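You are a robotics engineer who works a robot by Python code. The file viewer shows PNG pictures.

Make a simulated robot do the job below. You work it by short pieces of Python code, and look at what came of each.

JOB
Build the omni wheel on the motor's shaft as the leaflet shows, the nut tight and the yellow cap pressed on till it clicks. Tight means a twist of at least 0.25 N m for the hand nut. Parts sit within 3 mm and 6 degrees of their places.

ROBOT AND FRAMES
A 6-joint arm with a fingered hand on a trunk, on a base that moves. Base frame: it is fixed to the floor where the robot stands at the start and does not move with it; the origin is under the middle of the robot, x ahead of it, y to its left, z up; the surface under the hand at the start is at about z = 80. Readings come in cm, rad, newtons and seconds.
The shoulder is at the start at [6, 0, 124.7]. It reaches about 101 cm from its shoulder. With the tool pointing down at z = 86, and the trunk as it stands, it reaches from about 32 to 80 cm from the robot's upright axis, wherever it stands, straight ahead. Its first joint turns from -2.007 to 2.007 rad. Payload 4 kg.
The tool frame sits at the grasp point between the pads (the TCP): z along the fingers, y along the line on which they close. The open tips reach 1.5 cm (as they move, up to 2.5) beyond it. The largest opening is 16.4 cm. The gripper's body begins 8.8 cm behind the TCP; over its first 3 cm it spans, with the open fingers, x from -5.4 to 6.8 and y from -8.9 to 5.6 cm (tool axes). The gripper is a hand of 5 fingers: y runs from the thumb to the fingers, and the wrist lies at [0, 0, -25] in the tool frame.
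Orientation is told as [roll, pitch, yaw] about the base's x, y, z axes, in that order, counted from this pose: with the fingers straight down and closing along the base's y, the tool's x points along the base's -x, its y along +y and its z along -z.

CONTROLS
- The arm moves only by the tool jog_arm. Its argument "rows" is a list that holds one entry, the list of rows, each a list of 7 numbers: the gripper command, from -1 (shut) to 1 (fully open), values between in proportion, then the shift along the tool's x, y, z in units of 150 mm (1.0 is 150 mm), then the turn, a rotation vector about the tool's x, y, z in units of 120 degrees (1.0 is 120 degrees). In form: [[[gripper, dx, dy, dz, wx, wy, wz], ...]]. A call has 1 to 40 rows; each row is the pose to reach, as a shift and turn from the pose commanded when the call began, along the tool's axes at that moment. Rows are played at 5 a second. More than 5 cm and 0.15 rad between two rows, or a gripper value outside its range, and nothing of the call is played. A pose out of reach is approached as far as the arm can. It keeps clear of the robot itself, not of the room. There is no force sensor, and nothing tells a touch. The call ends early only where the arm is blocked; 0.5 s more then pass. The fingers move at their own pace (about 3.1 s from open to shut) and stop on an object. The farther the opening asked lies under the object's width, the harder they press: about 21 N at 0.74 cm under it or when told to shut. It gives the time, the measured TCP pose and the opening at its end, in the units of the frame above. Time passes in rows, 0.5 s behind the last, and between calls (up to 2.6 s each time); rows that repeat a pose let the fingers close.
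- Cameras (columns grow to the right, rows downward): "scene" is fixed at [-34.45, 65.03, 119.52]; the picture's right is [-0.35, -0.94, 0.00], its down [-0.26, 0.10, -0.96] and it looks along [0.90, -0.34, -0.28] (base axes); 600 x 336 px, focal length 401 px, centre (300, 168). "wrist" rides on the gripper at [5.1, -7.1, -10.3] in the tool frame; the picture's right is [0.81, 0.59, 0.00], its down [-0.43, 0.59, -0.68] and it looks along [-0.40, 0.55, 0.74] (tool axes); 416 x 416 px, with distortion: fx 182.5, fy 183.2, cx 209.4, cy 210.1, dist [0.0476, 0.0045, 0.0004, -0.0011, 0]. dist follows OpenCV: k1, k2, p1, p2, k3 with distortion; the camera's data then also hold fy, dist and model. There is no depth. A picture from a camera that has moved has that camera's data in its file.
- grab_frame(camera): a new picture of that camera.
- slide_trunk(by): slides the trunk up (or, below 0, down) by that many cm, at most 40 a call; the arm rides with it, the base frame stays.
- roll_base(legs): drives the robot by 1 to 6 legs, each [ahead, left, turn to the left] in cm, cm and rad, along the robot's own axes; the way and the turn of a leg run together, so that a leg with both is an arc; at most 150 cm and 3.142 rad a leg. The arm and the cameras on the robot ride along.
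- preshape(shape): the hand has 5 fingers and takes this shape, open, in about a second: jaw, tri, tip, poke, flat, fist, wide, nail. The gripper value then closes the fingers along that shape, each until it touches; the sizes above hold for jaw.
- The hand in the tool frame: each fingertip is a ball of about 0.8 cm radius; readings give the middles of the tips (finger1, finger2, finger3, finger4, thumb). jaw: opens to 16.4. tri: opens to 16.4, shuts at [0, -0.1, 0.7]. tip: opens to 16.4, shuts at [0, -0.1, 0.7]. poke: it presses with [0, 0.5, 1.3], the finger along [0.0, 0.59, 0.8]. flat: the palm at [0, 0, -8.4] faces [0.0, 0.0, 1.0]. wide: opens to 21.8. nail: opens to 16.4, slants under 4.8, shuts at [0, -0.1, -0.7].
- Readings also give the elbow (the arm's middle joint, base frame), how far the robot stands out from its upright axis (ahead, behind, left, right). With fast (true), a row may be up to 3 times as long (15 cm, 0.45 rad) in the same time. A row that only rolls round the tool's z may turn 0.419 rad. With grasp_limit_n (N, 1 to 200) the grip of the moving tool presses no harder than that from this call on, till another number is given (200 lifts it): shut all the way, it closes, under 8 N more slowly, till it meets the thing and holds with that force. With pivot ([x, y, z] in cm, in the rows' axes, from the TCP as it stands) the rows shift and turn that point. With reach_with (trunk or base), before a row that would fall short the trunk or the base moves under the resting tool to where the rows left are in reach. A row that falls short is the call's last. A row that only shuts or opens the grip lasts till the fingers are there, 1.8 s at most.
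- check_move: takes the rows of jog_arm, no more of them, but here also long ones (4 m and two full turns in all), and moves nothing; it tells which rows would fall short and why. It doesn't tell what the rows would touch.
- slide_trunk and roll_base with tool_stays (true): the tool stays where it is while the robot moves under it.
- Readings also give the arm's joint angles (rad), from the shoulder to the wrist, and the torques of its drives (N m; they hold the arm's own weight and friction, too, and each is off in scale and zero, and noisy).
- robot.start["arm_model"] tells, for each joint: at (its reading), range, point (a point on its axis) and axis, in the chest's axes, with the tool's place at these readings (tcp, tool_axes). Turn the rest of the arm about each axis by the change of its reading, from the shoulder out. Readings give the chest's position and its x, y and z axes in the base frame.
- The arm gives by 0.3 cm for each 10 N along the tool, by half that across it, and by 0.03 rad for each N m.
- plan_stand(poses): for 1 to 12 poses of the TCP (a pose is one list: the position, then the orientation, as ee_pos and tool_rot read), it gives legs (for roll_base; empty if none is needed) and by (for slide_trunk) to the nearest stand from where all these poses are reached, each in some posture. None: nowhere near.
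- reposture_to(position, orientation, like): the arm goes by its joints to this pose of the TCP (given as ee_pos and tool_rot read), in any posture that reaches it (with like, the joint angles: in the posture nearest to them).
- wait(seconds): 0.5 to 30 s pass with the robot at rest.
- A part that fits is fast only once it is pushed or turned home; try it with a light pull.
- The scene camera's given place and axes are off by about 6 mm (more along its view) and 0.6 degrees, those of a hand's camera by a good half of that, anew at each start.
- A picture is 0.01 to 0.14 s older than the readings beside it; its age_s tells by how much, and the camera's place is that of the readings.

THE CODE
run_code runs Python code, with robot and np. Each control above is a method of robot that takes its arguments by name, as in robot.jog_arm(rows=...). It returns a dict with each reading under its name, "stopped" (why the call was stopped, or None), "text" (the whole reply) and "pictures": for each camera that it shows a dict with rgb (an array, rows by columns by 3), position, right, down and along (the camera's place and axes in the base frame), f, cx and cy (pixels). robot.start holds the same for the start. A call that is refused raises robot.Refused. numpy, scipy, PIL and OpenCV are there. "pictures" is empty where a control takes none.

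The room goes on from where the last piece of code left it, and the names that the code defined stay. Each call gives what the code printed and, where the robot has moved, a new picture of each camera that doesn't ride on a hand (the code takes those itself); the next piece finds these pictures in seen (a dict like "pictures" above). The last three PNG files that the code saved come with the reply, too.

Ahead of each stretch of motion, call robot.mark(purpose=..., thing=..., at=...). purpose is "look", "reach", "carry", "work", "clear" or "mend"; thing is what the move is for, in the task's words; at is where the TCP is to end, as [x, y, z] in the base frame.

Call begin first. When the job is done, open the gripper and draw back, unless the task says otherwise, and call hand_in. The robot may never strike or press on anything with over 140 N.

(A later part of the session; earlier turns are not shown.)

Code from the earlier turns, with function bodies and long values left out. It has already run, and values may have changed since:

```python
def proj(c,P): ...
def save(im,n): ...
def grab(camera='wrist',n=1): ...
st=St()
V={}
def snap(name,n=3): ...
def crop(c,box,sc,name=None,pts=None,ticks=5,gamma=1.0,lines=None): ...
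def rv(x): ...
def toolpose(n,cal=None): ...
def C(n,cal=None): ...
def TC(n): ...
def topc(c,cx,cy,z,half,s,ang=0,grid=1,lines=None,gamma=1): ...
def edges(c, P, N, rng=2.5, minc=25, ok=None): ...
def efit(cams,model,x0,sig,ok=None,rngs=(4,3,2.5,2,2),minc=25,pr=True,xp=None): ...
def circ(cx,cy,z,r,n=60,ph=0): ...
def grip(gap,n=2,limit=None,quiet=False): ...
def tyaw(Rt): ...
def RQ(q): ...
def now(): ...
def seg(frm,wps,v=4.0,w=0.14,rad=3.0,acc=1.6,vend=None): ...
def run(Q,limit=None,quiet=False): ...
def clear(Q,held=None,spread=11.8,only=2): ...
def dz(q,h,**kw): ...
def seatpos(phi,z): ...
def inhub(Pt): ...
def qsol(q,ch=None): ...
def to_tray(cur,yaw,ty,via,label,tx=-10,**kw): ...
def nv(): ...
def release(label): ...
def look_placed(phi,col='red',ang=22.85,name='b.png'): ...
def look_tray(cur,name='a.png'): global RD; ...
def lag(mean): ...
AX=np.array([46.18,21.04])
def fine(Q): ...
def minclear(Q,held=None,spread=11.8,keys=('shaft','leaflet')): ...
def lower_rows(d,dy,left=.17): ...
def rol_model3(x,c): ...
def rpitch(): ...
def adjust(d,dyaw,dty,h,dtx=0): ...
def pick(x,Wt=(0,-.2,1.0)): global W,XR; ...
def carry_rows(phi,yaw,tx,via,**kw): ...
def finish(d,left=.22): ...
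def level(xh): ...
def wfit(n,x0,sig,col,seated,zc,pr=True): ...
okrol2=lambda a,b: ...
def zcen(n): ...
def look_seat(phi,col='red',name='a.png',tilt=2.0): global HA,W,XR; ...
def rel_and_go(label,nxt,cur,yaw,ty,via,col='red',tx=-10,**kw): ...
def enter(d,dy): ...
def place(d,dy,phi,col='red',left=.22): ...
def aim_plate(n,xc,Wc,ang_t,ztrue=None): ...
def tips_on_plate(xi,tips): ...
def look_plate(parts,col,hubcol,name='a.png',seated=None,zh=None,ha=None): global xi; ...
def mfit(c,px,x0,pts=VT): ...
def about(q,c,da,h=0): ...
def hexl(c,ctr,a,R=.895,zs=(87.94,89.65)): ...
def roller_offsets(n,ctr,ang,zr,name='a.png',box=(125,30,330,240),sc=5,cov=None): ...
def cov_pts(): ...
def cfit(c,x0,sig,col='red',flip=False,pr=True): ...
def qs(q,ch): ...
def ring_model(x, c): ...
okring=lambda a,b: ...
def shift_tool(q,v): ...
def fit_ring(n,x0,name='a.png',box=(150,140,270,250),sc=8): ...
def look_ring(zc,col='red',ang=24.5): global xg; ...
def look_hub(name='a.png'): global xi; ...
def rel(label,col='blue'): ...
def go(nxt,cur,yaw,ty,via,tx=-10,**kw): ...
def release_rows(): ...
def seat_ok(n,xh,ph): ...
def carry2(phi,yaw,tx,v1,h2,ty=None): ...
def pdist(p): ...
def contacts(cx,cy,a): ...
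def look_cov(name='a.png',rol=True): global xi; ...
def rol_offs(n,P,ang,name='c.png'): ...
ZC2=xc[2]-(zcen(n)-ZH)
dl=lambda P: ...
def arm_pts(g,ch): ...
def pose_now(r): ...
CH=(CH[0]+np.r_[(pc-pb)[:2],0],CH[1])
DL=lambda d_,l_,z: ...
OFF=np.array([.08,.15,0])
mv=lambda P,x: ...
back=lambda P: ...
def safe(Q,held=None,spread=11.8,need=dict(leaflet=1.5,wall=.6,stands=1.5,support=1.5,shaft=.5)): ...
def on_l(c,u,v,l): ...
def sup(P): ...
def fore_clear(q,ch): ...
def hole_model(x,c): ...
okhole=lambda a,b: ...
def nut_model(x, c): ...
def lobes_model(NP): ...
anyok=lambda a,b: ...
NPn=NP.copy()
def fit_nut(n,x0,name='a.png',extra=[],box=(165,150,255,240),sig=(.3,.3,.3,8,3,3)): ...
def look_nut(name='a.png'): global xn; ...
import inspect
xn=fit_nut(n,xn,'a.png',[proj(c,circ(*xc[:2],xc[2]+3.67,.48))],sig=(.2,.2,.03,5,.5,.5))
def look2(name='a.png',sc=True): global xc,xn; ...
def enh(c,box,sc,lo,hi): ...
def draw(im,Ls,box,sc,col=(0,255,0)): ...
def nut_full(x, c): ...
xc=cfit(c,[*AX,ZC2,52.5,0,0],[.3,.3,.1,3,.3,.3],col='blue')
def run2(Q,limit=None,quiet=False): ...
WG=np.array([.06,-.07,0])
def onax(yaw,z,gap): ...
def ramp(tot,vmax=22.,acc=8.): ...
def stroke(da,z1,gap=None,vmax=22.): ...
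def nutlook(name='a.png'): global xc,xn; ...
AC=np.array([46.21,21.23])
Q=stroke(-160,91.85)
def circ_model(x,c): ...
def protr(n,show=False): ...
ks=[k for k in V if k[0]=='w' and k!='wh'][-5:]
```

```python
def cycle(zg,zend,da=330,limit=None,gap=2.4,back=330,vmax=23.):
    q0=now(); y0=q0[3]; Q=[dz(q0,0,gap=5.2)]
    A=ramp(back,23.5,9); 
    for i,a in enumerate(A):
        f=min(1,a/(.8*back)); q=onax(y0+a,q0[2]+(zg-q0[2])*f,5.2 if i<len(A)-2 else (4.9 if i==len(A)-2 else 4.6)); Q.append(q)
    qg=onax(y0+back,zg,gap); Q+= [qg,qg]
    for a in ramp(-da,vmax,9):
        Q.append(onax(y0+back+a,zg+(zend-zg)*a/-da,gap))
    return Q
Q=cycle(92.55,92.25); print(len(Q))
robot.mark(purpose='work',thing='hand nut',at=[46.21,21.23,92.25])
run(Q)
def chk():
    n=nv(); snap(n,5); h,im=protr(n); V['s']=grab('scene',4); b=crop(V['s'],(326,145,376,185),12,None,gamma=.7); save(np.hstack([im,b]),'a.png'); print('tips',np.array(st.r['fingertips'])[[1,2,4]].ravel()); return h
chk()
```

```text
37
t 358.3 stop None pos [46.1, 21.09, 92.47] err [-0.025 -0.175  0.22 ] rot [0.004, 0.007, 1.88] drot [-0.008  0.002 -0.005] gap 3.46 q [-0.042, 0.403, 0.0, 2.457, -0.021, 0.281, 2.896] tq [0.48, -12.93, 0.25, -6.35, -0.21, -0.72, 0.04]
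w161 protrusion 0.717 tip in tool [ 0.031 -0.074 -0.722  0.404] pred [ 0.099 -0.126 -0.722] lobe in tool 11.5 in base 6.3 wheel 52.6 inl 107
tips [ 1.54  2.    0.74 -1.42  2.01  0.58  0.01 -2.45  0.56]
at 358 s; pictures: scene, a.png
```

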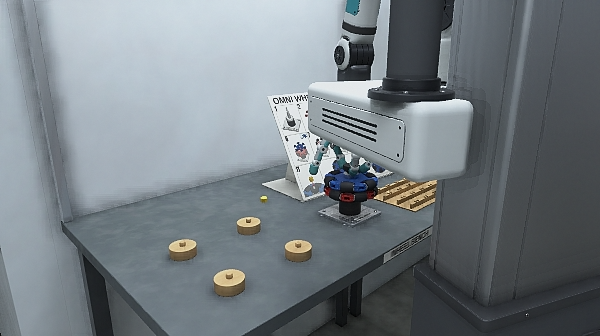

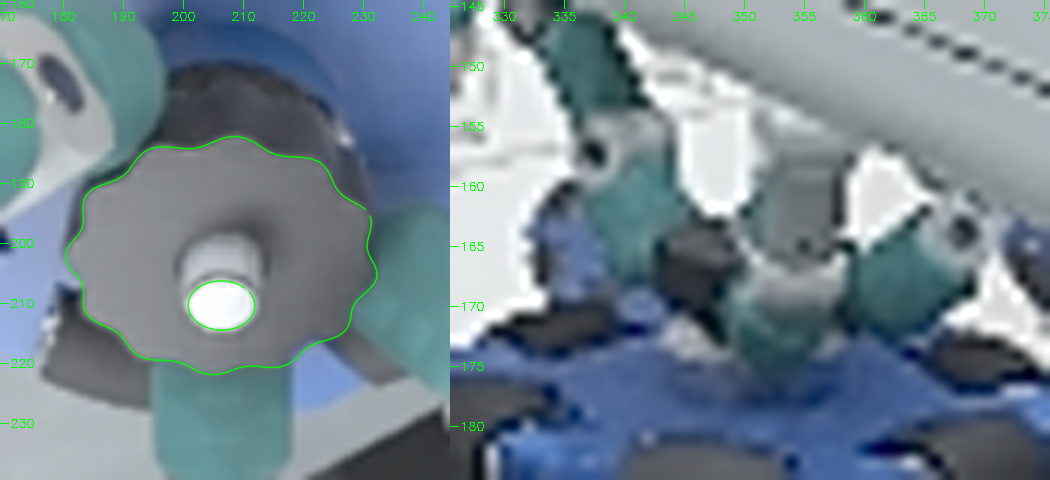

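```python
zg=92.35
for i in range(3):
    robot.mark(purpose='work',thing='hand nut',at=[46.21,21.23,zg-.22])
    run(cycle(zg,zg-.22)); h=chk(); zg-=.137
    if abs(st.r['joint_torques'][6] if 'joint_torques' in st.r else 0)>.15: break
print([k for k in st.r])
```

```text
t 368.1 stop None pos [45.96, 21.18, 92.2] err [-0.165 -0.085  0.07 ] rot [0.003, 0.004, 1.881] drot [-0.005  0.002 -0.004] gap 3.49 q [-0.042, 0.412, 0.0, 2.456, -0.019, 0.276, 2.892] tq [0.88, -13.88, 0.18, -6.79, -0.11, -0.6, 0.02]
w162 protrusion 0.847 tip in tool [ 0.063 -0.057 -0.956  0.399] pred [ 0.107 -0.101 -0.956] lobe in tool 11.3 in base 6.4 wheel 52.4 inl 106
tips [ 1.54  2.    0.74 -1.46  2.02  0.67  0.01 -2.45  0.56]
t 378.0 stop None pos [46.07, 21.3, 92.28] err [-0.055  0.035  0.287] rot [0.005, 0.003, 1.882] drot [-0.004  0.004 -0.003] gap 3.53 q [-0.042, 0.415, 0.0, 2.452, -0.016, 0.278, 2.889] tq [0.42, -14.14, 0.15, -6.1, -0.28, -0.23, -0.03]
w163 protrusion 0.990 tip in tool [ 0.073 -0.017 -1.031  0.403] pred [ 0.123 -0.062 -1.031] lobe in tool 10.6 in base 7.2 wheel 52.6 inl 106
tips [ 1.5   2.07  0.52 -1.5   2.09  0.68  0.03 -2.42  0.58]
t 387.9 stop None pos [46.07, 21.07, 91.92] err [-0.055 -0.195  0.064] rot [0.004, 0.004, 1.888] drot [-0.005  0.003  0.003] gap 3.51 q [-0.038, 0.421, 0.0, 2.454, -0.012, 0.267, 2.876] tq [-0.16, -12.93, 0.23, -4.23, 0.09, 0.1, 0.06]
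w164 protrusion 1.063 tip in tool [-0.009 -0.071 -1.268  0.399] pred [ 0.044 -0.122 -1.268] lobe in tool 16.9 in base 1.3 wheel 52.5 inl 108
tips [ 1.33  2.18  0.53 -1.49  1.98  0.62  0.02 -2.57  0.6 ]
['stopped', 'text', 'time_s', 'ee_pos', 'tool_rot', 'finger_gap', 'shape', 'fingertips', 'joint angles', 'joint torques', 'elbow', "joints allow a turn about the tool's z of", 'trunk travel left (down, up)', 'robot x, y, heading', 'stands out', 'chest position', 'chest axes', 'pictures']
at 388 s; pictures: scene, a.png
```

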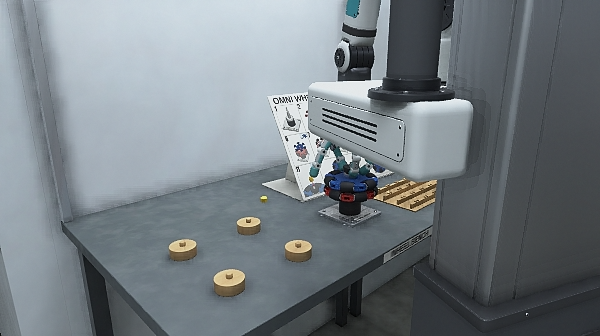

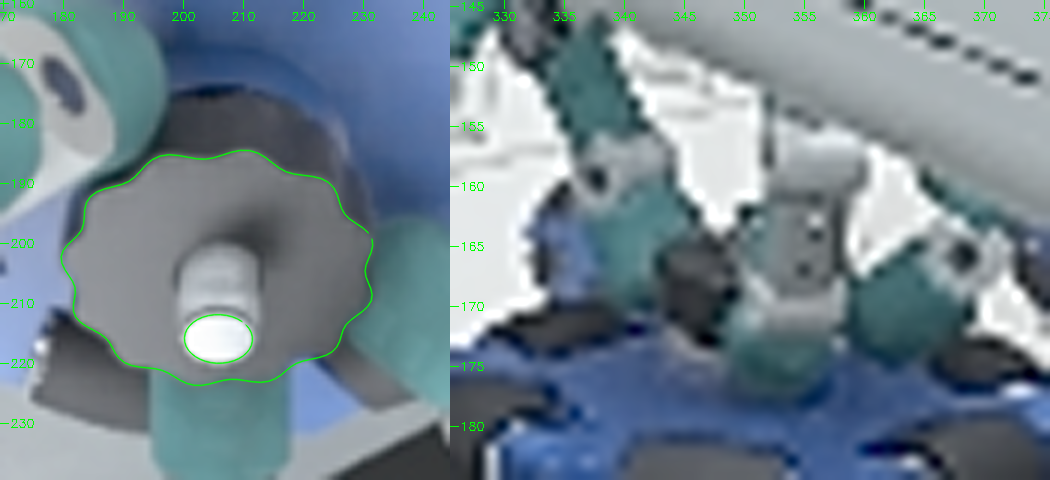

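```python
snap('wh',10); V['s']=grab('scene',10)
a=crop(V['wh'],(175,158,240,200),16,None,ticks=10,gamma=.5); b=crop(V['s'],(335,158,365,182),28,None,gamma=.6)
save(np.hstack([a,b]),'a.png')
a=crop(V['w163'],(175,158,240,200),12,None,ticks=10,gamma=.5); b=crop(V['w161'],(175,158,240,200),12,None,ticks=10,gamma=.5)
save(np.hstack([b,a]),'b.png')
print(protr('wh')[0], st.r['joint torques'], st.r["joints allow a turn about the tool's z of"])
```

```text
wh protrusion 1.062 tip in tool [-0.01  -0.068 -1.265  0.399] pred [ 0.044 -0.114 -1.265] lobe in tool 16.9 in base 1.3 wheel 52.5 inl 108
1.0621692249464576 [-0.16, -12.93, 0.23, -4.23, 0.09, 0.1, 0.06] [0.175, -5.934]
at 388 s; pictures: a.png, b.png
```

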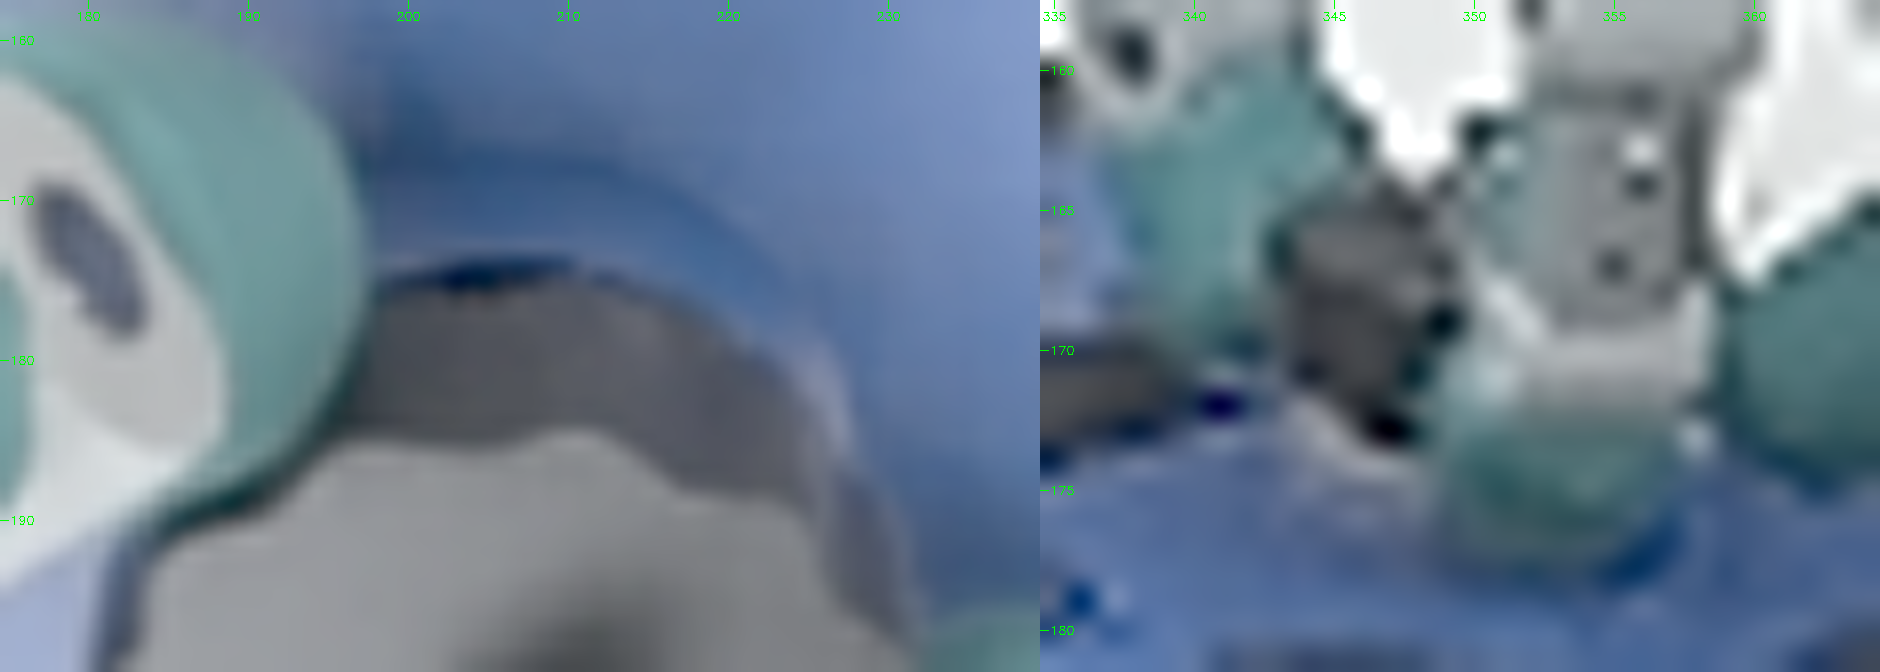

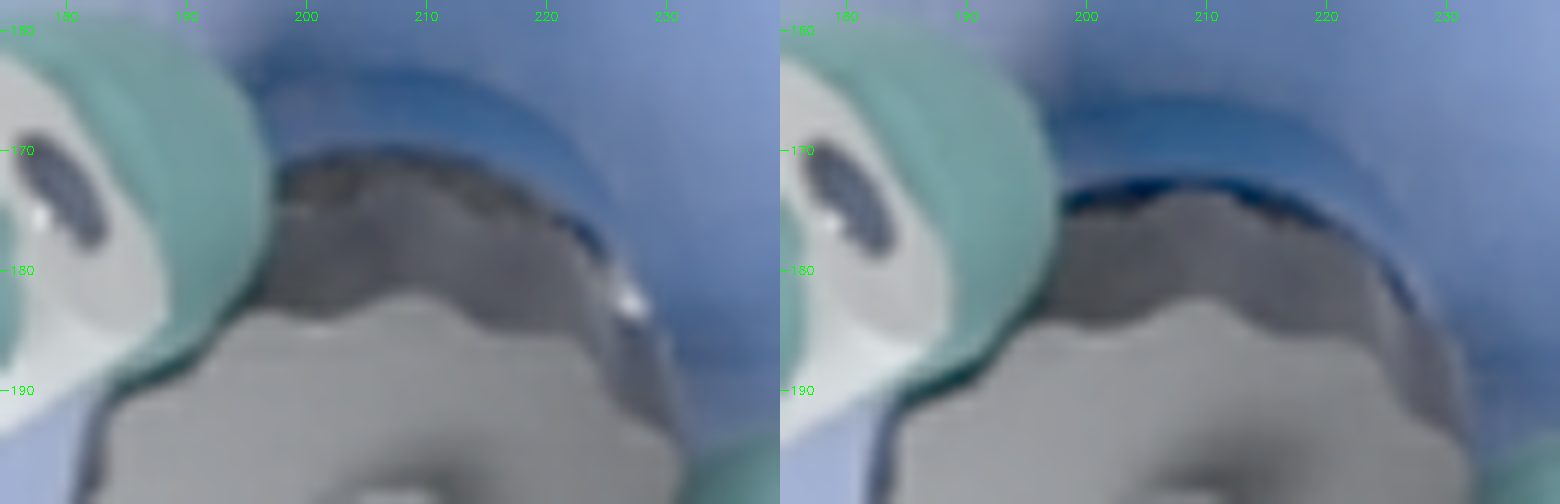

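```python
print(zg)
robot.mark(purpose='work',thing='hand nut',at=[46.21,21.23,zg-.22])
run(cycle(zg,zg-.22)); h=chk(); zg-=.13
```

```text
91.939
t 397.8 stop None pos [46.16, 21.19, 91.75] err [ 0.035 -0.075  0.031] rot [0.004, 0.004, 1.888] drot [-0.005  0.003  0.003] gap 3.51 q [-0.04, 0.426, 0.0, 2.452, -0.016, 0.265, 2.88] tq [-0.73, -12.7, 0.29, -4.16, 0.26, 0.27, 0.2]
w165 protrusion 1.071 tip in tool [-0.028 -0.048 -1.429  0.401] pred [ 0.007 -0.066 -1.429] lobe in tool 21.8 in base 26.5 wheel 52.6 inl 107
tips [ 1.65  1.9   0.67 -1.47  2.01  0.71 -0.02 -2.42  0.56]
at 398 s; pictures: scene, a.png
```

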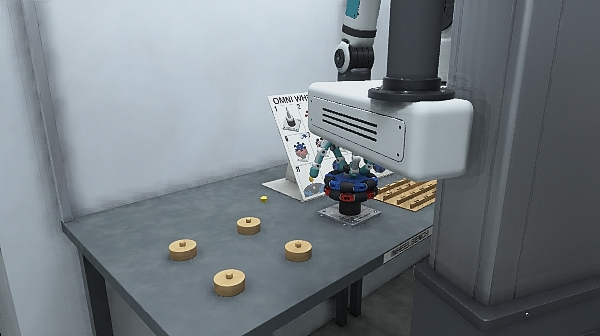

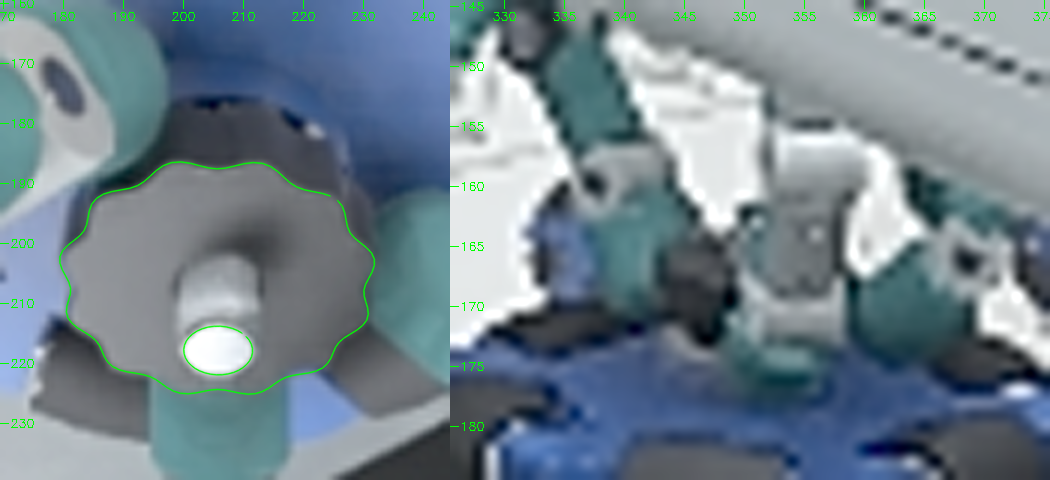

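```python
q0=now(); print(q0)
robot.mark(purpose='work',thing='hand nut',at=[float(v) for v in q0[:3]])
Q=[dz(q0,0,gap=2.2),dz(q0,0,gap=2.2)]+[onax(q0[3]-a,q0[2],2.2) for a in (3,6,8)]
run(Q,limit=25); h=chk(); print(st.r["joints allow a turn about the tool's z of"])
```

```text
[  46.125   21.265   91.719 -252.       2.4      0.       0.   ]
t 399.3 stop None pos [46.05, 21.15, 91.64] err [-0.081 -0.127 -0.079] rot [0.005, 0.004, 1.749] drot [-0.005  0.004  0.004] gap 3.51 q [-0.04, 0.428, 0.0, 2.452, -0.009, 0.265, 3.011] tq [0.45, -13.29, 0.1, -4.8, 0.22, 0.28, 0.2]
w166 protrusion 1.061 tip in tool [ 0.059 -0.051 -1.401  0.406] pred [ 0.099 -0.117 -1.401] lobe in tool 13.5 in base 26.9 wheel 52.2 inl 102
tips [ 1.3   2.15  0.64 -1.19  2.1   0.65 -0.02 -2.42  0.56]
[0.0, -5.934]
at 399 s; pictures: scene, a.png
```

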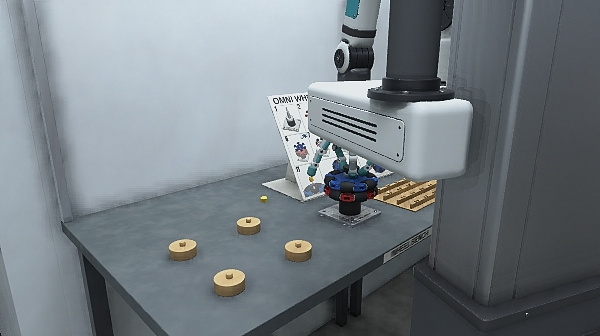

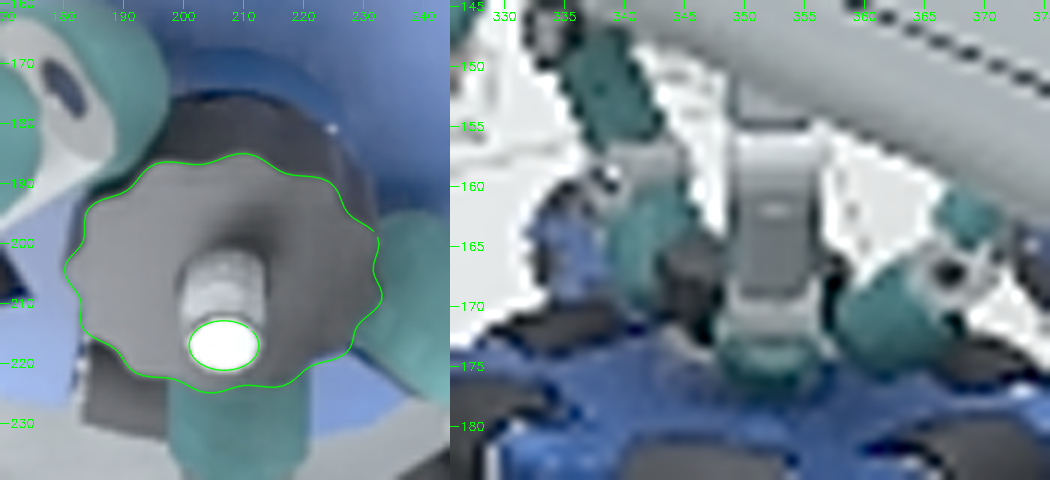

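```python
q0=now(); y1=-169.; zg=91.95
robot.mark(purpose='work',thing='hand nut',at=[46.2,21.23,zg])
Q=[dz(q0,0,gap=5.2,yaw=q0[3]+3),dz(q0,0,gap=5.2,yaw=q0[3]+3)]
A=ramp(y1-q0[3]-3,23,9)
for i,a in enumerate(A): Q.append(onax(q0[3]+3+a,q0[2]+(zg-q0[2])*(i+1)/len(A),5.2 if i<len(A)-1 else 4.7))
Q+=[onax(y1,zg,2.0)]*3+[onax(y1-a,zg,2.0) for a in (4,9,14,17)]
run(Q,limit=200); h=chk()
```

```text
t 404.0 stop None pos [46.06, 21.16, 92.03] err [-0.083 -0.007  0.08 ] rot [0.005, -0.006, 3.05] drot [-0.004  0.006  0.013] gap 3.27 q [-0.037, 0.421, 0.0, 2.452, -0.007, 0.272, 1.707] tq [1.13, -15.55, 0.15, -7.57, 0.3, -0.67, 0.32]
w167 protrusion 1.104 tip in tool [-0.003 -0.056 -1.215  0.395] pred [ 0.052 -0.09  -1.215] lobe in tool 3.0 in base 21.6 wheel 52.3 inl 95
tips [ 1.68  1.78  0.7  -1.19  2.16  0.7  -0.01 -2.55  0.67]
at 404 s; pictures: scene, a.png
```

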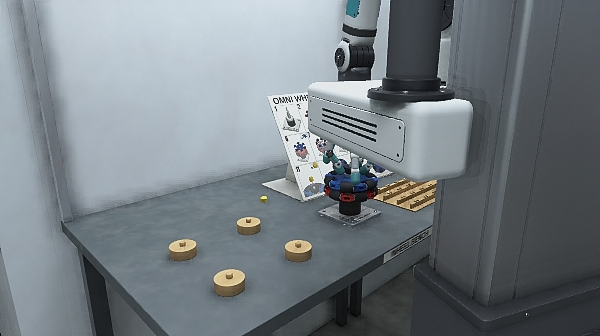

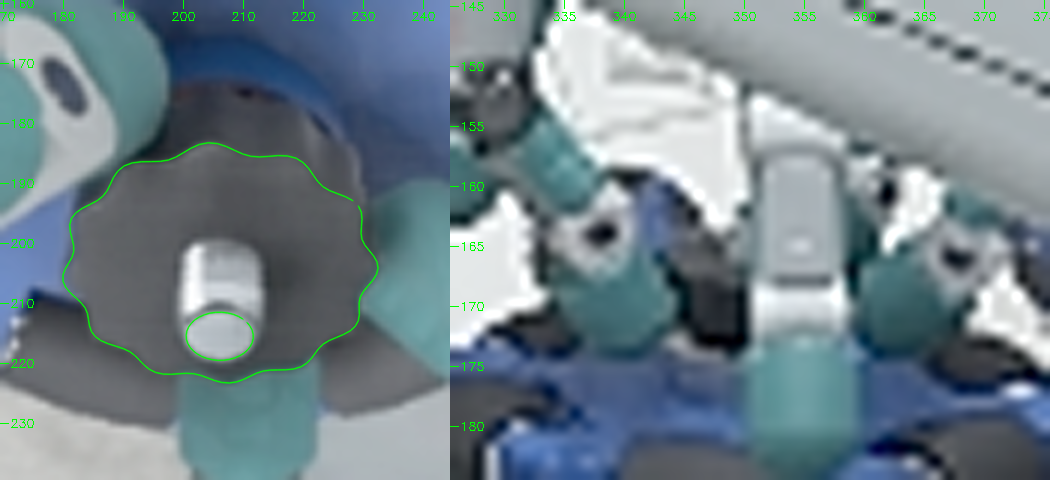

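```python
q0=now()
Q=[onax(q0[3]-a,zg,2.0) for a in (4,10,16,20)]
run(Q); h=chk()
```

```text
t 405.3 stop None pos [46.57, 20.87, 92.09] err [ 0.445 -0.323  0.14 ] rot [0.002, 0.004, 2.698] drot [-0.004 -0.003  0.01 ] gap 3.22 q [-0.035, 0.421, 0.0, 2.452, -0.014, 0.264, 2.061] tq [-1.55, -13.14, 0.04, -1.7, 0.66, 1.36, 0.41]
w168 protrusion 0.961 tip in tool [-0.382 -0.121 -1.205  0.46 ] pred [-0.38  -0.089 -1.205] lobe in tool 21.0 in base 13.6 wheel 52.2 inl 100
tips [ 1.46  1.61  0.6  -1.22  2.39  0.72 -0.09 -2.47  0.58]
at 405 s; pictures: scene, a.png
```

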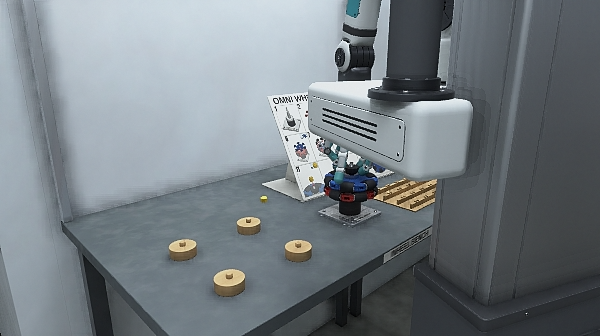

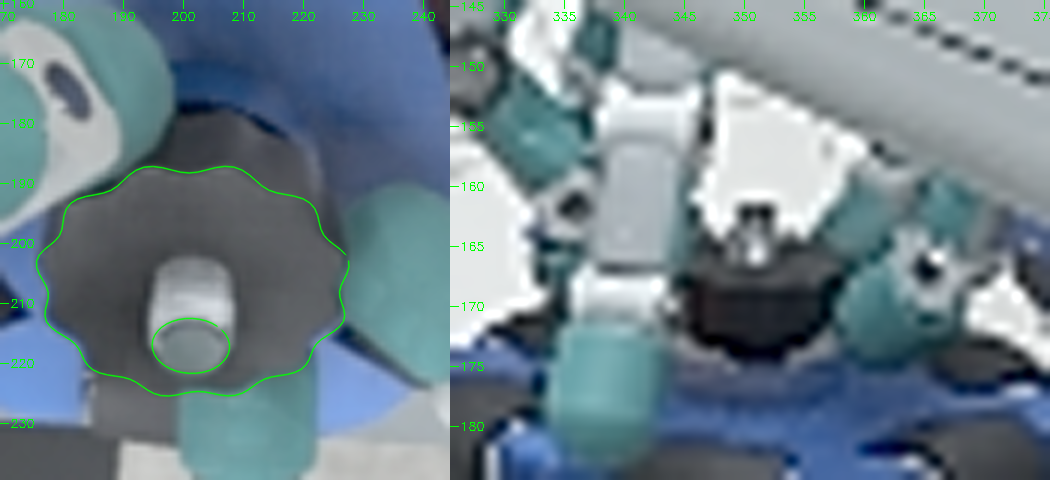

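```python
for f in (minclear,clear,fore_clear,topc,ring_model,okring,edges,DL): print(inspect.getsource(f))
q0=now(); print(q0)
CAPP=np.array([62.25,38.15,81.0])
for yw in (-175,-165,-157,-150,-140):
    for z in (85,81.6):
        q=np.r_[CAPP[:2]+OFF[:2],z,yw,2.9,0,0]
        print(yw,z,minclear([q],None,11.8,keys=('leaflet','wall','stands')),fore_clear(q,CH))
# refine cap from recent wrist views
ims=[]
for k in ('w152','w153','w156','w158','w160','w161','w162','w165','w166'):
    c=C(k); u=proj(c,CAPP[None])[0]; print(k,u)
```

```text
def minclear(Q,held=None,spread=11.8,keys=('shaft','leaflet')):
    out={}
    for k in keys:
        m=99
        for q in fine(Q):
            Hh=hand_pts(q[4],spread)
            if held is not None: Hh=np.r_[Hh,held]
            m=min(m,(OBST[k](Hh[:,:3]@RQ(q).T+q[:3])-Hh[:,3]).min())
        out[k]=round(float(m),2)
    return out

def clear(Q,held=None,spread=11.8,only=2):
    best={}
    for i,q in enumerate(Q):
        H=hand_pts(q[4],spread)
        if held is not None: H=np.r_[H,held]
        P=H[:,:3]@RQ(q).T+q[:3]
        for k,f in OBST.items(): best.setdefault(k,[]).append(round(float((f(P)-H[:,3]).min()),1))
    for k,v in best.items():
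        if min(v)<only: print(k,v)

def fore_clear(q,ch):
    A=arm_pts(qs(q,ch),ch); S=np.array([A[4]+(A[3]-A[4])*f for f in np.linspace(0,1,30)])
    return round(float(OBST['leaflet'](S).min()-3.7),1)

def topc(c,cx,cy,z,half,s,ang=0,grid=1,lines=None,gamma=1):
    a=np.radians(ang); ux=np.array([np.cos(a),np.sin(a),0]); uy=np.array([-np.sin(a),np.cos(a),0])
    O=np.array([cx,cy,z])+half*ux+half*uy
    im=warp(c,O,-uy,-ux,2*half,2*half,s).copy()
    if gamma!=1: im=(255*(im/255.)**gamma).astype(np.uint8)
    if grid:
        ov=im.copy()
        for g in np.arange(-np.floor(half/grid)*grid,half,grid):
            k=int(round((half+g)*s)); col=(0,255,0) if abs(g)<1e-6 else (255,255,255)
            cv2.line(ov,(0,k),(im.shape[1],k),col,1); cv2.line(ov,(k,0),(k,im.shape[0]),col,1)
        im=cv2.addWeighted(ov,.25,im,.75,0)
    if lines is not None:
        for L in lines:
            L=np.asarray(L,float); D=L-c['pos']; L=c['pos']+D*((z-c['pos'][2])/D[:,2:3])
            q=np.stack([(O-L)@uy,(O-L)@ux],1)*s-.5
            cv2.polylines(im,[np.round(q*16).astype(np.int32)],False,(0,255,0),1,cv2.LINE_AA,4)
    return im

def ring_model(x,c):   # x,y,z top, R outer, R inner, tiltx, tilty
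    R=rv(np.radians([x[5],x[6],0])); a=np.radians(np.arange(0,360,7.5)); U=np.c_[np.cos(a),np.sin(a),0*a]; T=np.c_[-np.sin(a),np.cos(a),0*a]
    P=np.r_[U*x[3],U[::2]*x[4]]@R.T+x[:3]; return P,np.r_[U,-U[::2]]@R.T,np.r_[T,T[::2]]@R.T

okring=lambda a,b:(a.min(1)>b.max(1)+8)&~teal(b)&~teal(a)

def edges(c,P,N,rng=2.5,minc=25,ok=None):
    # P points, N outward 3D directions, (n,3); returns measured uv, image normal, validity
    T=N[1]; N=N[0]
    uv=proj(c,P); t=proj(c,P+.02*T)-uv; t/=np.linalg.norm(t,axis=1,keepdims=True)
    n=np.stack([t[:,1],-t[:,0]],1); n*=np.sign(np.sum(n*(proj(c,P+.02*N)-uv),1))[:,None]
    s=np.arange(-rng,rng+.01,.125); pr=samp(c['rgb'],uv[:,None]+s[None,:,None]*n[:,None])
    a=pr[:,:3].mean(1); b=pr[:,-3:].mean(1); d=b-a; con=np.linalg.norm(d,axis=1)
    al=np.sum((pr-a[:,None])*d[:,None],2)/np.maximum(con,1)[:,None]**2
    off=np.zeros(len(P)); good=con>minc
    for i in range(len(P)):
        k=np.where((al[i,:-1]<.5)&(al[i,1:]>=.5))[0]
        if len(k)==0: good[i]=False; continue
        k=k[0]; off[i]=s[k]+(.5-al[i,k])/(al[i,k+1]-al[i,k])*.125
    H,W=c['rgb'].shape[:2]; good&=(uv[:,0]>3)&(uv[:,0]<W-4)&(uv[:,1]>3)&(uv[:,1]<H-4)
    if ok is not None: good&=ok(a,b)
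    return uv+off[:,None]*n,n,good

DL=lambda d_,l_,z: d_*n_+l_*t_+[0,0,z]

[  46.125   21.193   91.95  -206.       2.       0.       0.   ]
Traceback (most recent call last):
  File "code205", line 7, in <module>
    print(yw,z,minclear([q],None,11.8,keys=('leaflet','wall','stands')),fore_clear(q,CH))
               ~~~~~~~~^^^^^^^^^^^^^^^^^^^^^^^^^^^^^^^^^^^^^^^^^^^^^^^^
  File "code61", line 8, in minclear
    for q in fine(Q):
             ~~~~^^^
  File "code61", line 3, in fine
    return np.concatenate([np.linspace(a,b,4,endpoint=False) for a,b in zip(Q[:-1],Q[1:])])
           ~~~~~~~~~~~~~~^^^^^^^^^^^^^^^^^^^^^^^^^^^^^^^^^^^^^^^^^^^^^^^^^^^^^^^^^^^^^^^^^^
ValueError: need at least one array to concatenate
at 405 s; pictures: none, as the robot has not moved
```

```python
for yw in (-175,-165,-157,-150,-140):
    Q=[np.r_[CAPP[:2]+OFF[:2],z,yw,2.9,0,0] for z in (98,90,85,81.6)]
    print(yw,minclear(Q,None,11.8,keys=('leaflet','wall','stands')),[fore_clear(q,CH) for q in Q])
ims=[];ks=[]
for k in ('w152','w153','w156','w158','w160','w161','w162','w165','w166'):
    c=C(k); u=proj(c,CAPP[None])[0]; print(k,u)
    if 15<u[0]<400 and 15<u[1]<400:
        b=(int(u[0])-14,int(u[1])-14,int(u[0])+15,int(u[1])+15); ims.append(crop(c,b,10,None,ticks=10,lines=[proj(c,circ(*CAPP,.9)),proj(c,circ(*CAPP[:2],79.95,.9))]))
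c=C('s'); u=proj(c,CAPP[None])[0]; b=(int(u[0])-14,int(u[1])-14,int(u[0])+15,int(u[1])+15); ims=ims[:5]+[crop(c,b,10,None,ticks=10,lines=[proj(c,circ(*CAPP,.9))])]
save(np.hstack(ims),'a.png')
```

```text
-175 {'leaflet': 1.34, 'wall': 11.09, 'stands': 3.15} [15.5, 9.5, 7.1, 5.9]
-165 {'leaflet': 1.77, 'wall': 11.28, 'stands': 4.68} [15.5, 9.5, 7.1, 5.9]
-157 {'leaflet': 1.81, 'wall': 11.69, 'stands': 6.12} [15.5, 9.5, 7.1, 5.9]
-150 {'leaflet': 1.5, 'wall': 12.23, 'stands': 7.46} [15.5, 9.5, 7.1, 5.9]
-140 {'leaflet': 1.16, 'wall': 13.27, 'stands': 9.09} [15.5, 9.5, 7.1, 5.9]
w152 [ 32.636 143.867]
w153 [ 27.931 148.308]
w156 [ 15.123 152.289]
w158 [ 14.929 155.577]
w160 [-101.933  -11.862]
w161 [-98.386  -7.988]
w162 [-92.343  -4.634]
w165 [-108.746  -12.233]
w166 [-71.643  49.291]
at 405 s; pictures: a.png
```

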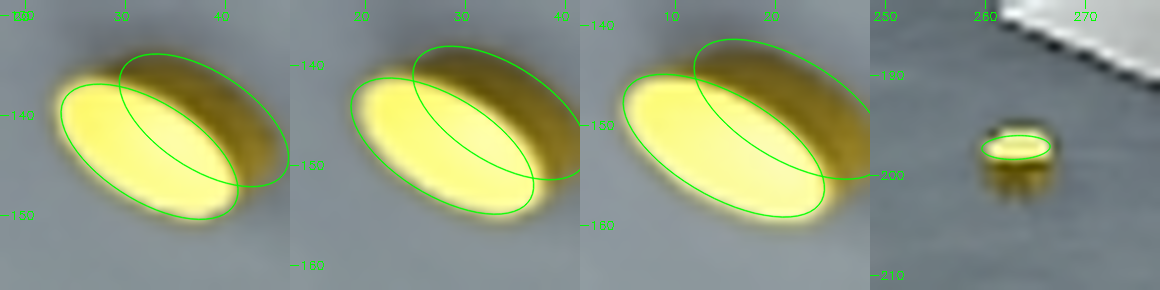

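```python
q0=now(); YC=-160.
qo=dz(q0,0,gap=5.4,yaw=q0[3]+2)
qh=np.r_[CAPP[:2]+OFF[:2],85.0,YC,3.0,0,0]
mid=DL(63,12.5,96.)
Q1=[qo,qo]
Q2=seg(qo,[dz(qo,5.5),np.r_[mid,-170,3.4,0,0],dz(qh,5.5),qh],v=3.6,rad=[2.,4.,3.],acc=1.3)
safe(list(Q2[2:]),need=dict(leaflet=1.5,wall=.6,stands=1.5,support=1.5,shaft=.5)); print(np.round(Q2,1))
robot.mark(purpose='clear',thing='hand nut',at=[float(v) for v in dz(qo,5.5)[:3]])
run(Q1)
h=chk()
```

```text
11 {'leaflet': 1.85, 'wall': 11.51, 'stands': 5.51, 'support': 10.15, 'shaft': 2.48} forearm 7.1
[[  46.1   21.2   92.8 -204.     5.4    0.     0. ]
 [  46.1   21.2   95.  -204.     5.4    0.     0. ]
 [  46.9   22.7   97.3 -200.4    5.2    0.     0. ]
 [  48.4   25.8   97.  -193.2    4.8    0.     0. ]
 [  50.    28.9   96.7 -186.     4.3    0.     0. ]
 [  51.5   32.    96.4 -178.7    3.9    0.     0. ]
 [  53.4   34.8   95.7 -172.     3.5    0.     0. ]
 [  56.1   36.5   94.3 -167.     3.3    0.     0. ]
 [  58.9   37.3   92.6 -163.8    3.2    0.     0. ]
 [  61.5   38.1   90.5 -160.9    3.     0.     0. ]
 [  62.3   38.3   87.5 -160.     3.     0.     0. ]
 [  62.3   38.3   85.6 -160.     3.     0.     0. ]
 [  62.3   38.3   85.  -160.     3.     0.     0. ]]
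t 406.2 stop None pos [46.08, 21.06, 92.08] err [-0.045 -0.133  0.13 ] rot [0.001, 0.003, 2.72] drot [-0.002 -0.002 -0.003] gap 4.09 q [-0.037, 0.417, 0.0, 2.456, -0.01, 0.265, 2.039] tq [-0.31, -12.9, 0.16, -4.64, 0.04, 0.22, -0.07]
w169 protrusion 0.963 tip in tool [ 0.027 -0.12  -1.157  0.451] pred [ 0.047 -0.082 -1.157] lobe in tool 21.2 in base 14.7 wheel 52.3 inl 108
tips [ 1.82  2.    0.59 -1.39  2.51  0.69  0.   -2.81  0.66]
at 406 s; pictures: scene, a.png
```

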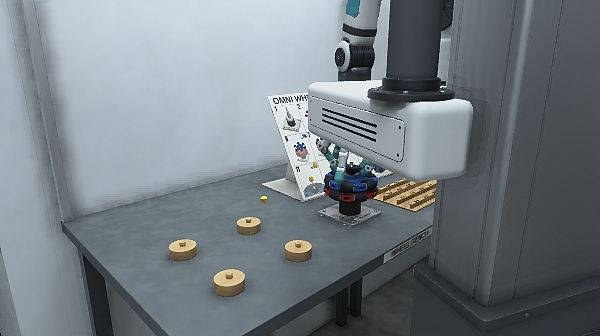

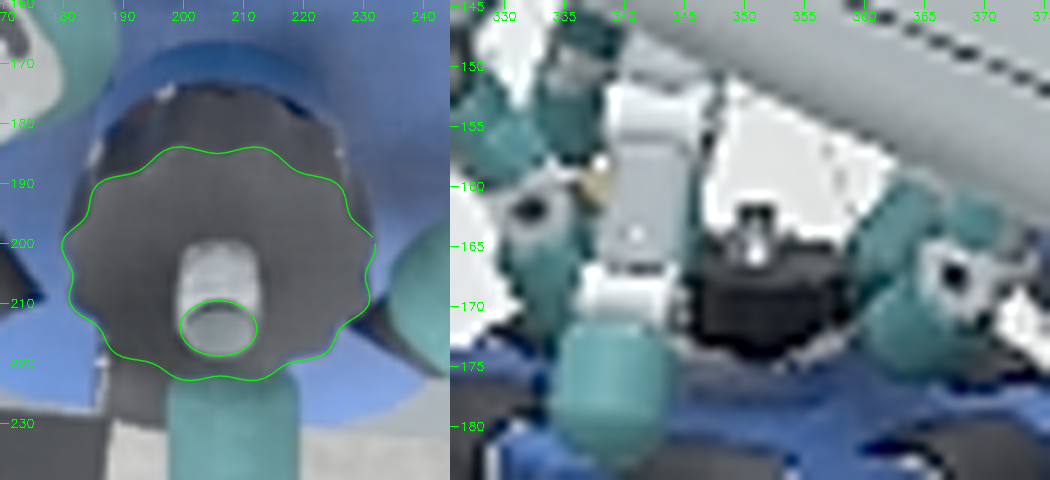

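```python
robot.mark(purpose='reach',thing='yellow cap',at=[float(v) for v in qh[:3]])
run(Q2)
n=nv(); snap(n,6); c=C(n)
def cap_model(x,c):  # x,y,z top,R,tx,ty
    R=rv(np.radians([x[4],x[5],0])); a=np.radians(np.arange(0,360,7.5)); U=np.c_[np.cos(a),np.sin(a),0*a]; T=np.c_[-np.sin(a),np.cos(a),0*a]
    return (U*x[3])@R.T+x[:3],U@R.T,T@R.T
okcap=lambda a,b:(a[:,0]>a[:,2]+30)&(a[:,0]>b[:,0]+15)
xk=efit([c],cap_model,[*CAPP,.9,0,0],[.4,.4,.02,.1,.2,.2],okcap,minc=15)
u=proj(c,xk[None,:3])[0]; b=(int(u[0])-30,int(u[1])-30,int(u[0])+30,int(u[1])+30)
save(np.hstack([crop(c,b,12,None,ticks=10),crop(c,b,12,None,ticks=10,lines=[proj(c,circ(*xk[:4])),proj(c,circ(*xk[:2],79.95,xk[3]))])]),'a.png')
crop(c,(0,0,416,416),2,'b.png',ticks=50); p,Rt=toolpose(n); print(p, Rt.T@(xk[:3]-p))
```

```text
t 409.5 stop None pos [62.23, 38.16, 84.93] err [-0.1  -0.14 -0.07] rot [0.003, -0.004, -2.792] drot [-0.004  0.003  0.001] gap 3.02 q [-0.36, 0.873, 0.0, 1.785, -0.005, 0.485, 1.587] tq [0.33, -22.14, 0.2, -6.93, -0.06, -0.04, -0.03]
fit [62.447 38.087 81.     0.89  -0.04   0.019] n 48 med 0.098 sd [0.009 0.014 0.02  0.006 0.204 0.199]
[62.484 38.049 85.075] [-0.007 -0.066  4.075]
at 409 s; pictures: scene, a.png, b.png
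```

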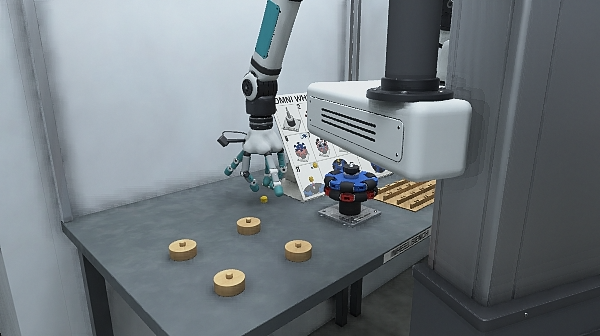

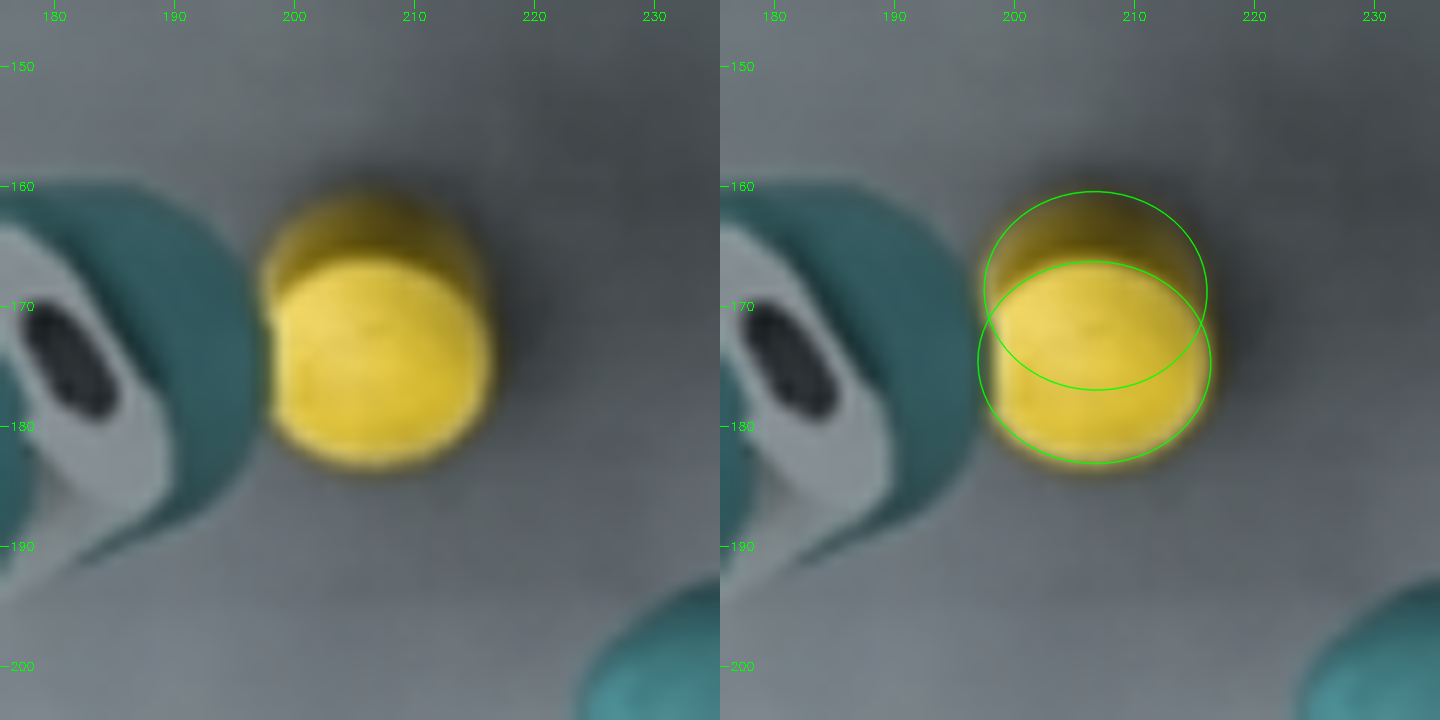

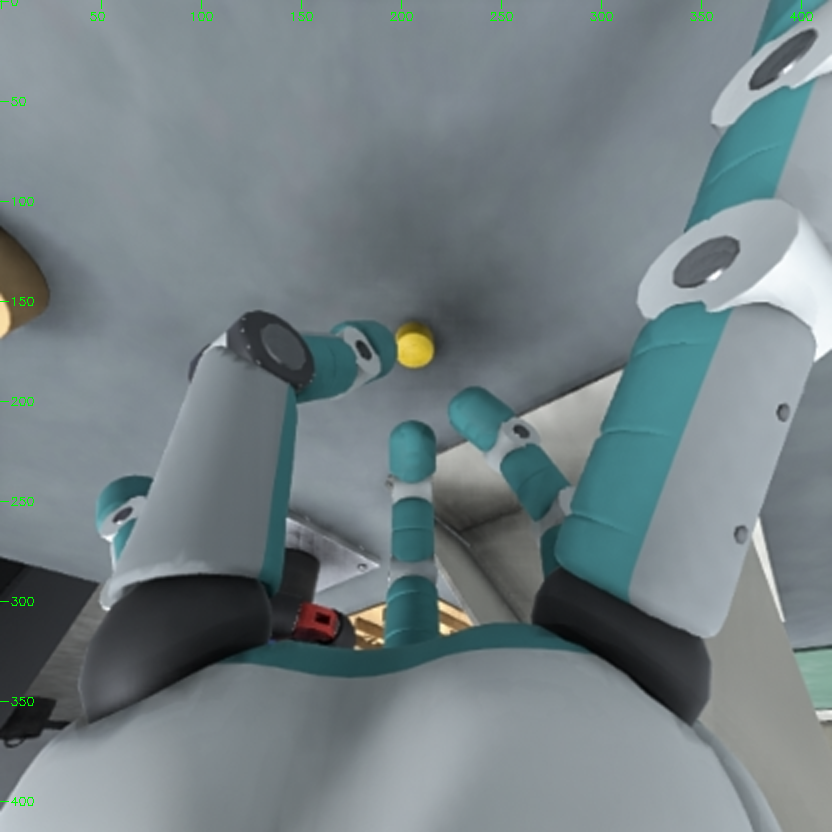

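```python
q0=now(); qg=q0.copy(); qg[2]=81.55
robot.mark(purpose='reach',thing='yellow cap',at=[float(v) for v in qg[:3]])
Q=seg(q0,[qg],v=1.5,acc=.9); run(Q)
def caplook(z=None,name='a.png',x0=None):
    n=nv(); snap(n,6); tc=TC(n); p,Rt=toolpose(n)
    x0=np.r_[Rt.T@(xk[:3]-p),.89,0,0] if x0 is None else x0
    x=efit([tc],cap_model,x0,[.3,.3,.02 if z is None else z,.01,.2 if z is None else 5,.2 if z is None else 5],okcap,minc=15)
    b=(175,165,245,235)
    save(np.hstack([crop(tc,b,11,None,ticks=10),crop(tc,b,11,None,ticks=10,lines=[proj(tc,cap_model(x,tc)[0]),proj(tc,cap_model(x,tc)[0]+1.05*rv(np.radians([x[4],x[5],0]))[:,2])])]),name)
    print('tcp',p,'cap in base',p+Rt@x[:3],'tips',np.array(st.r['fingertips'])[[1,2,4]].ravel()); return x
xw=caplook()
```

```text
t 410.8 stop None pos [62.14, 38.11, 81.61] err [-0.19 -0.19  0.06] rot [0.003, -0.004, -2.792] drot [-0.004  0.003  0.001] gap 3.02 q [-0.36, 0.953, 0.0, 1.751, -0.005, 0.44, 1.587] tq [0.66, -21.78, 0.27, -7.19, -0.06, 0.14, -0.06]
fit [ 0.074 -0.116  0.592  0.888  0.057  0.014] n 48 med 0.057 sd [0.011 0.014 0.02  0.004 0.205 0.196]
tcp [62.334 38.06  81.591] cap in base [62.363 38.192 80.999] tips [ 1.33  1.94  0.66 -1.41  1.89  0.56 -0.05 -2.29  0.66]
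at 411 s; pictures: scene, a.png
```

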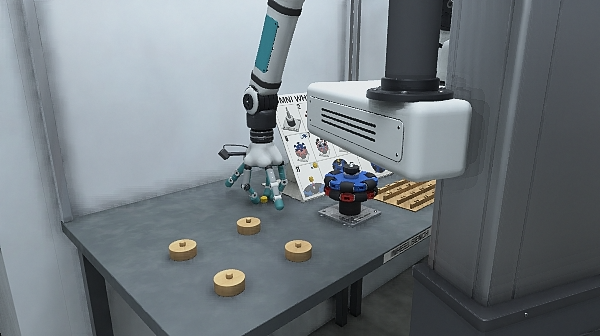

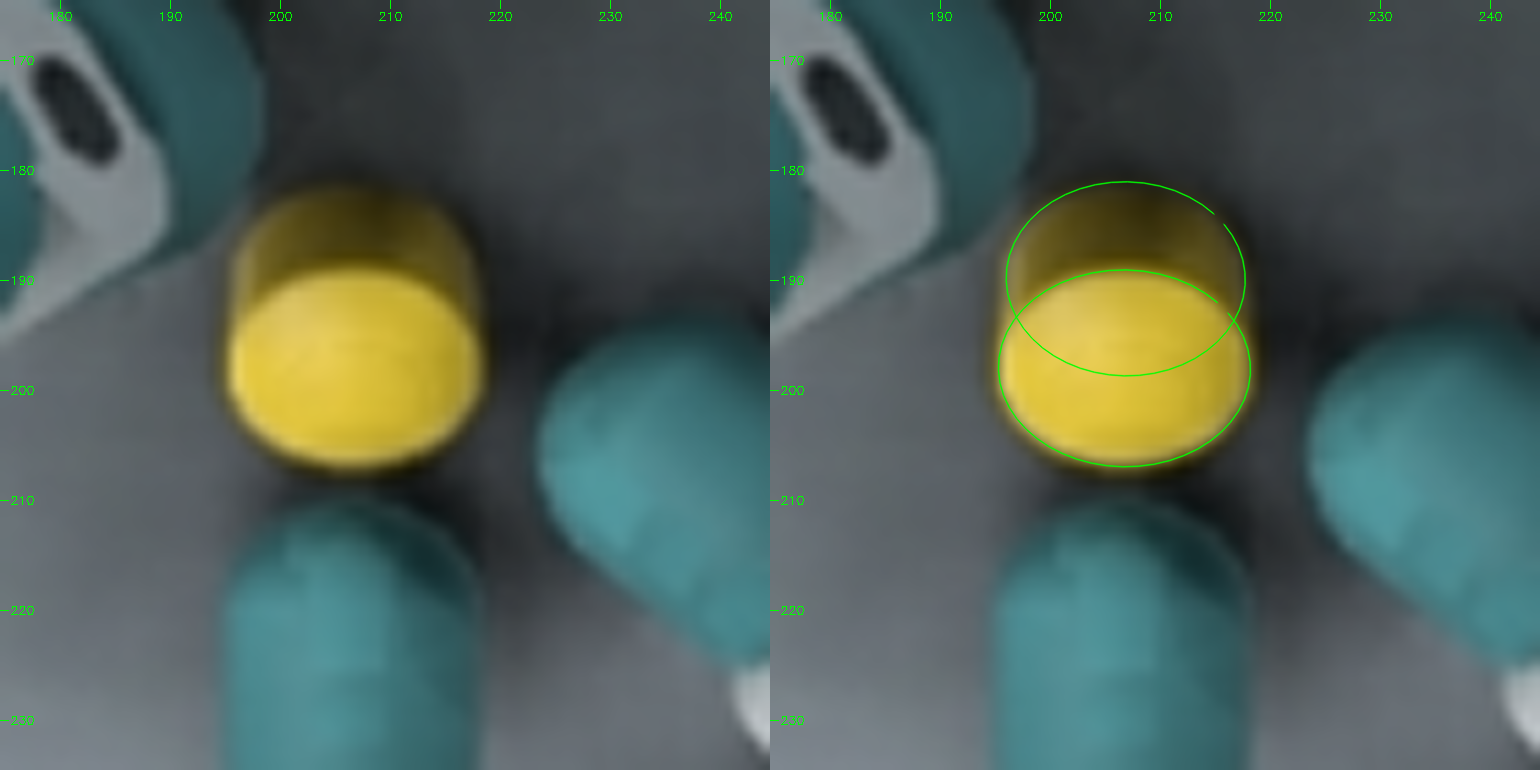

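```python
grip(0.6,3,limit=9)
xw=caplook(z=.3,x0=np.r_[.03,-.05,.5,.89,0,0])
```

```text
t 412.5 stop None pos [62.18, 38.14, 81.61] err [-0.15 -0.16  0.06] rot [0.003, -0.004, -2.792] drot [-0.004  0.003  0.001] gap 1.34 q [-0.36, 0.953, 0.0, 1.751, -0.007, 0.44, 1.588] tq [0.15, -21.72, 0.15, -6.31, -0.03, 0.15, -0.06]
fit [-0.086  0.069  0.789  0.885  5.309 -5.601] n 43 med 0.174 sd [0.081 0.106 0.162 0.011 1.434 1.4  ]
tcp [62.357 38.097 81.583] cap in base [62.3   37.999 80.794] tips [ 0.84  1.23  0.72 -0.88  1.29  0.56 -0.07 -1.4   0.57]
at 412 s; pictures: scene, a.png
```

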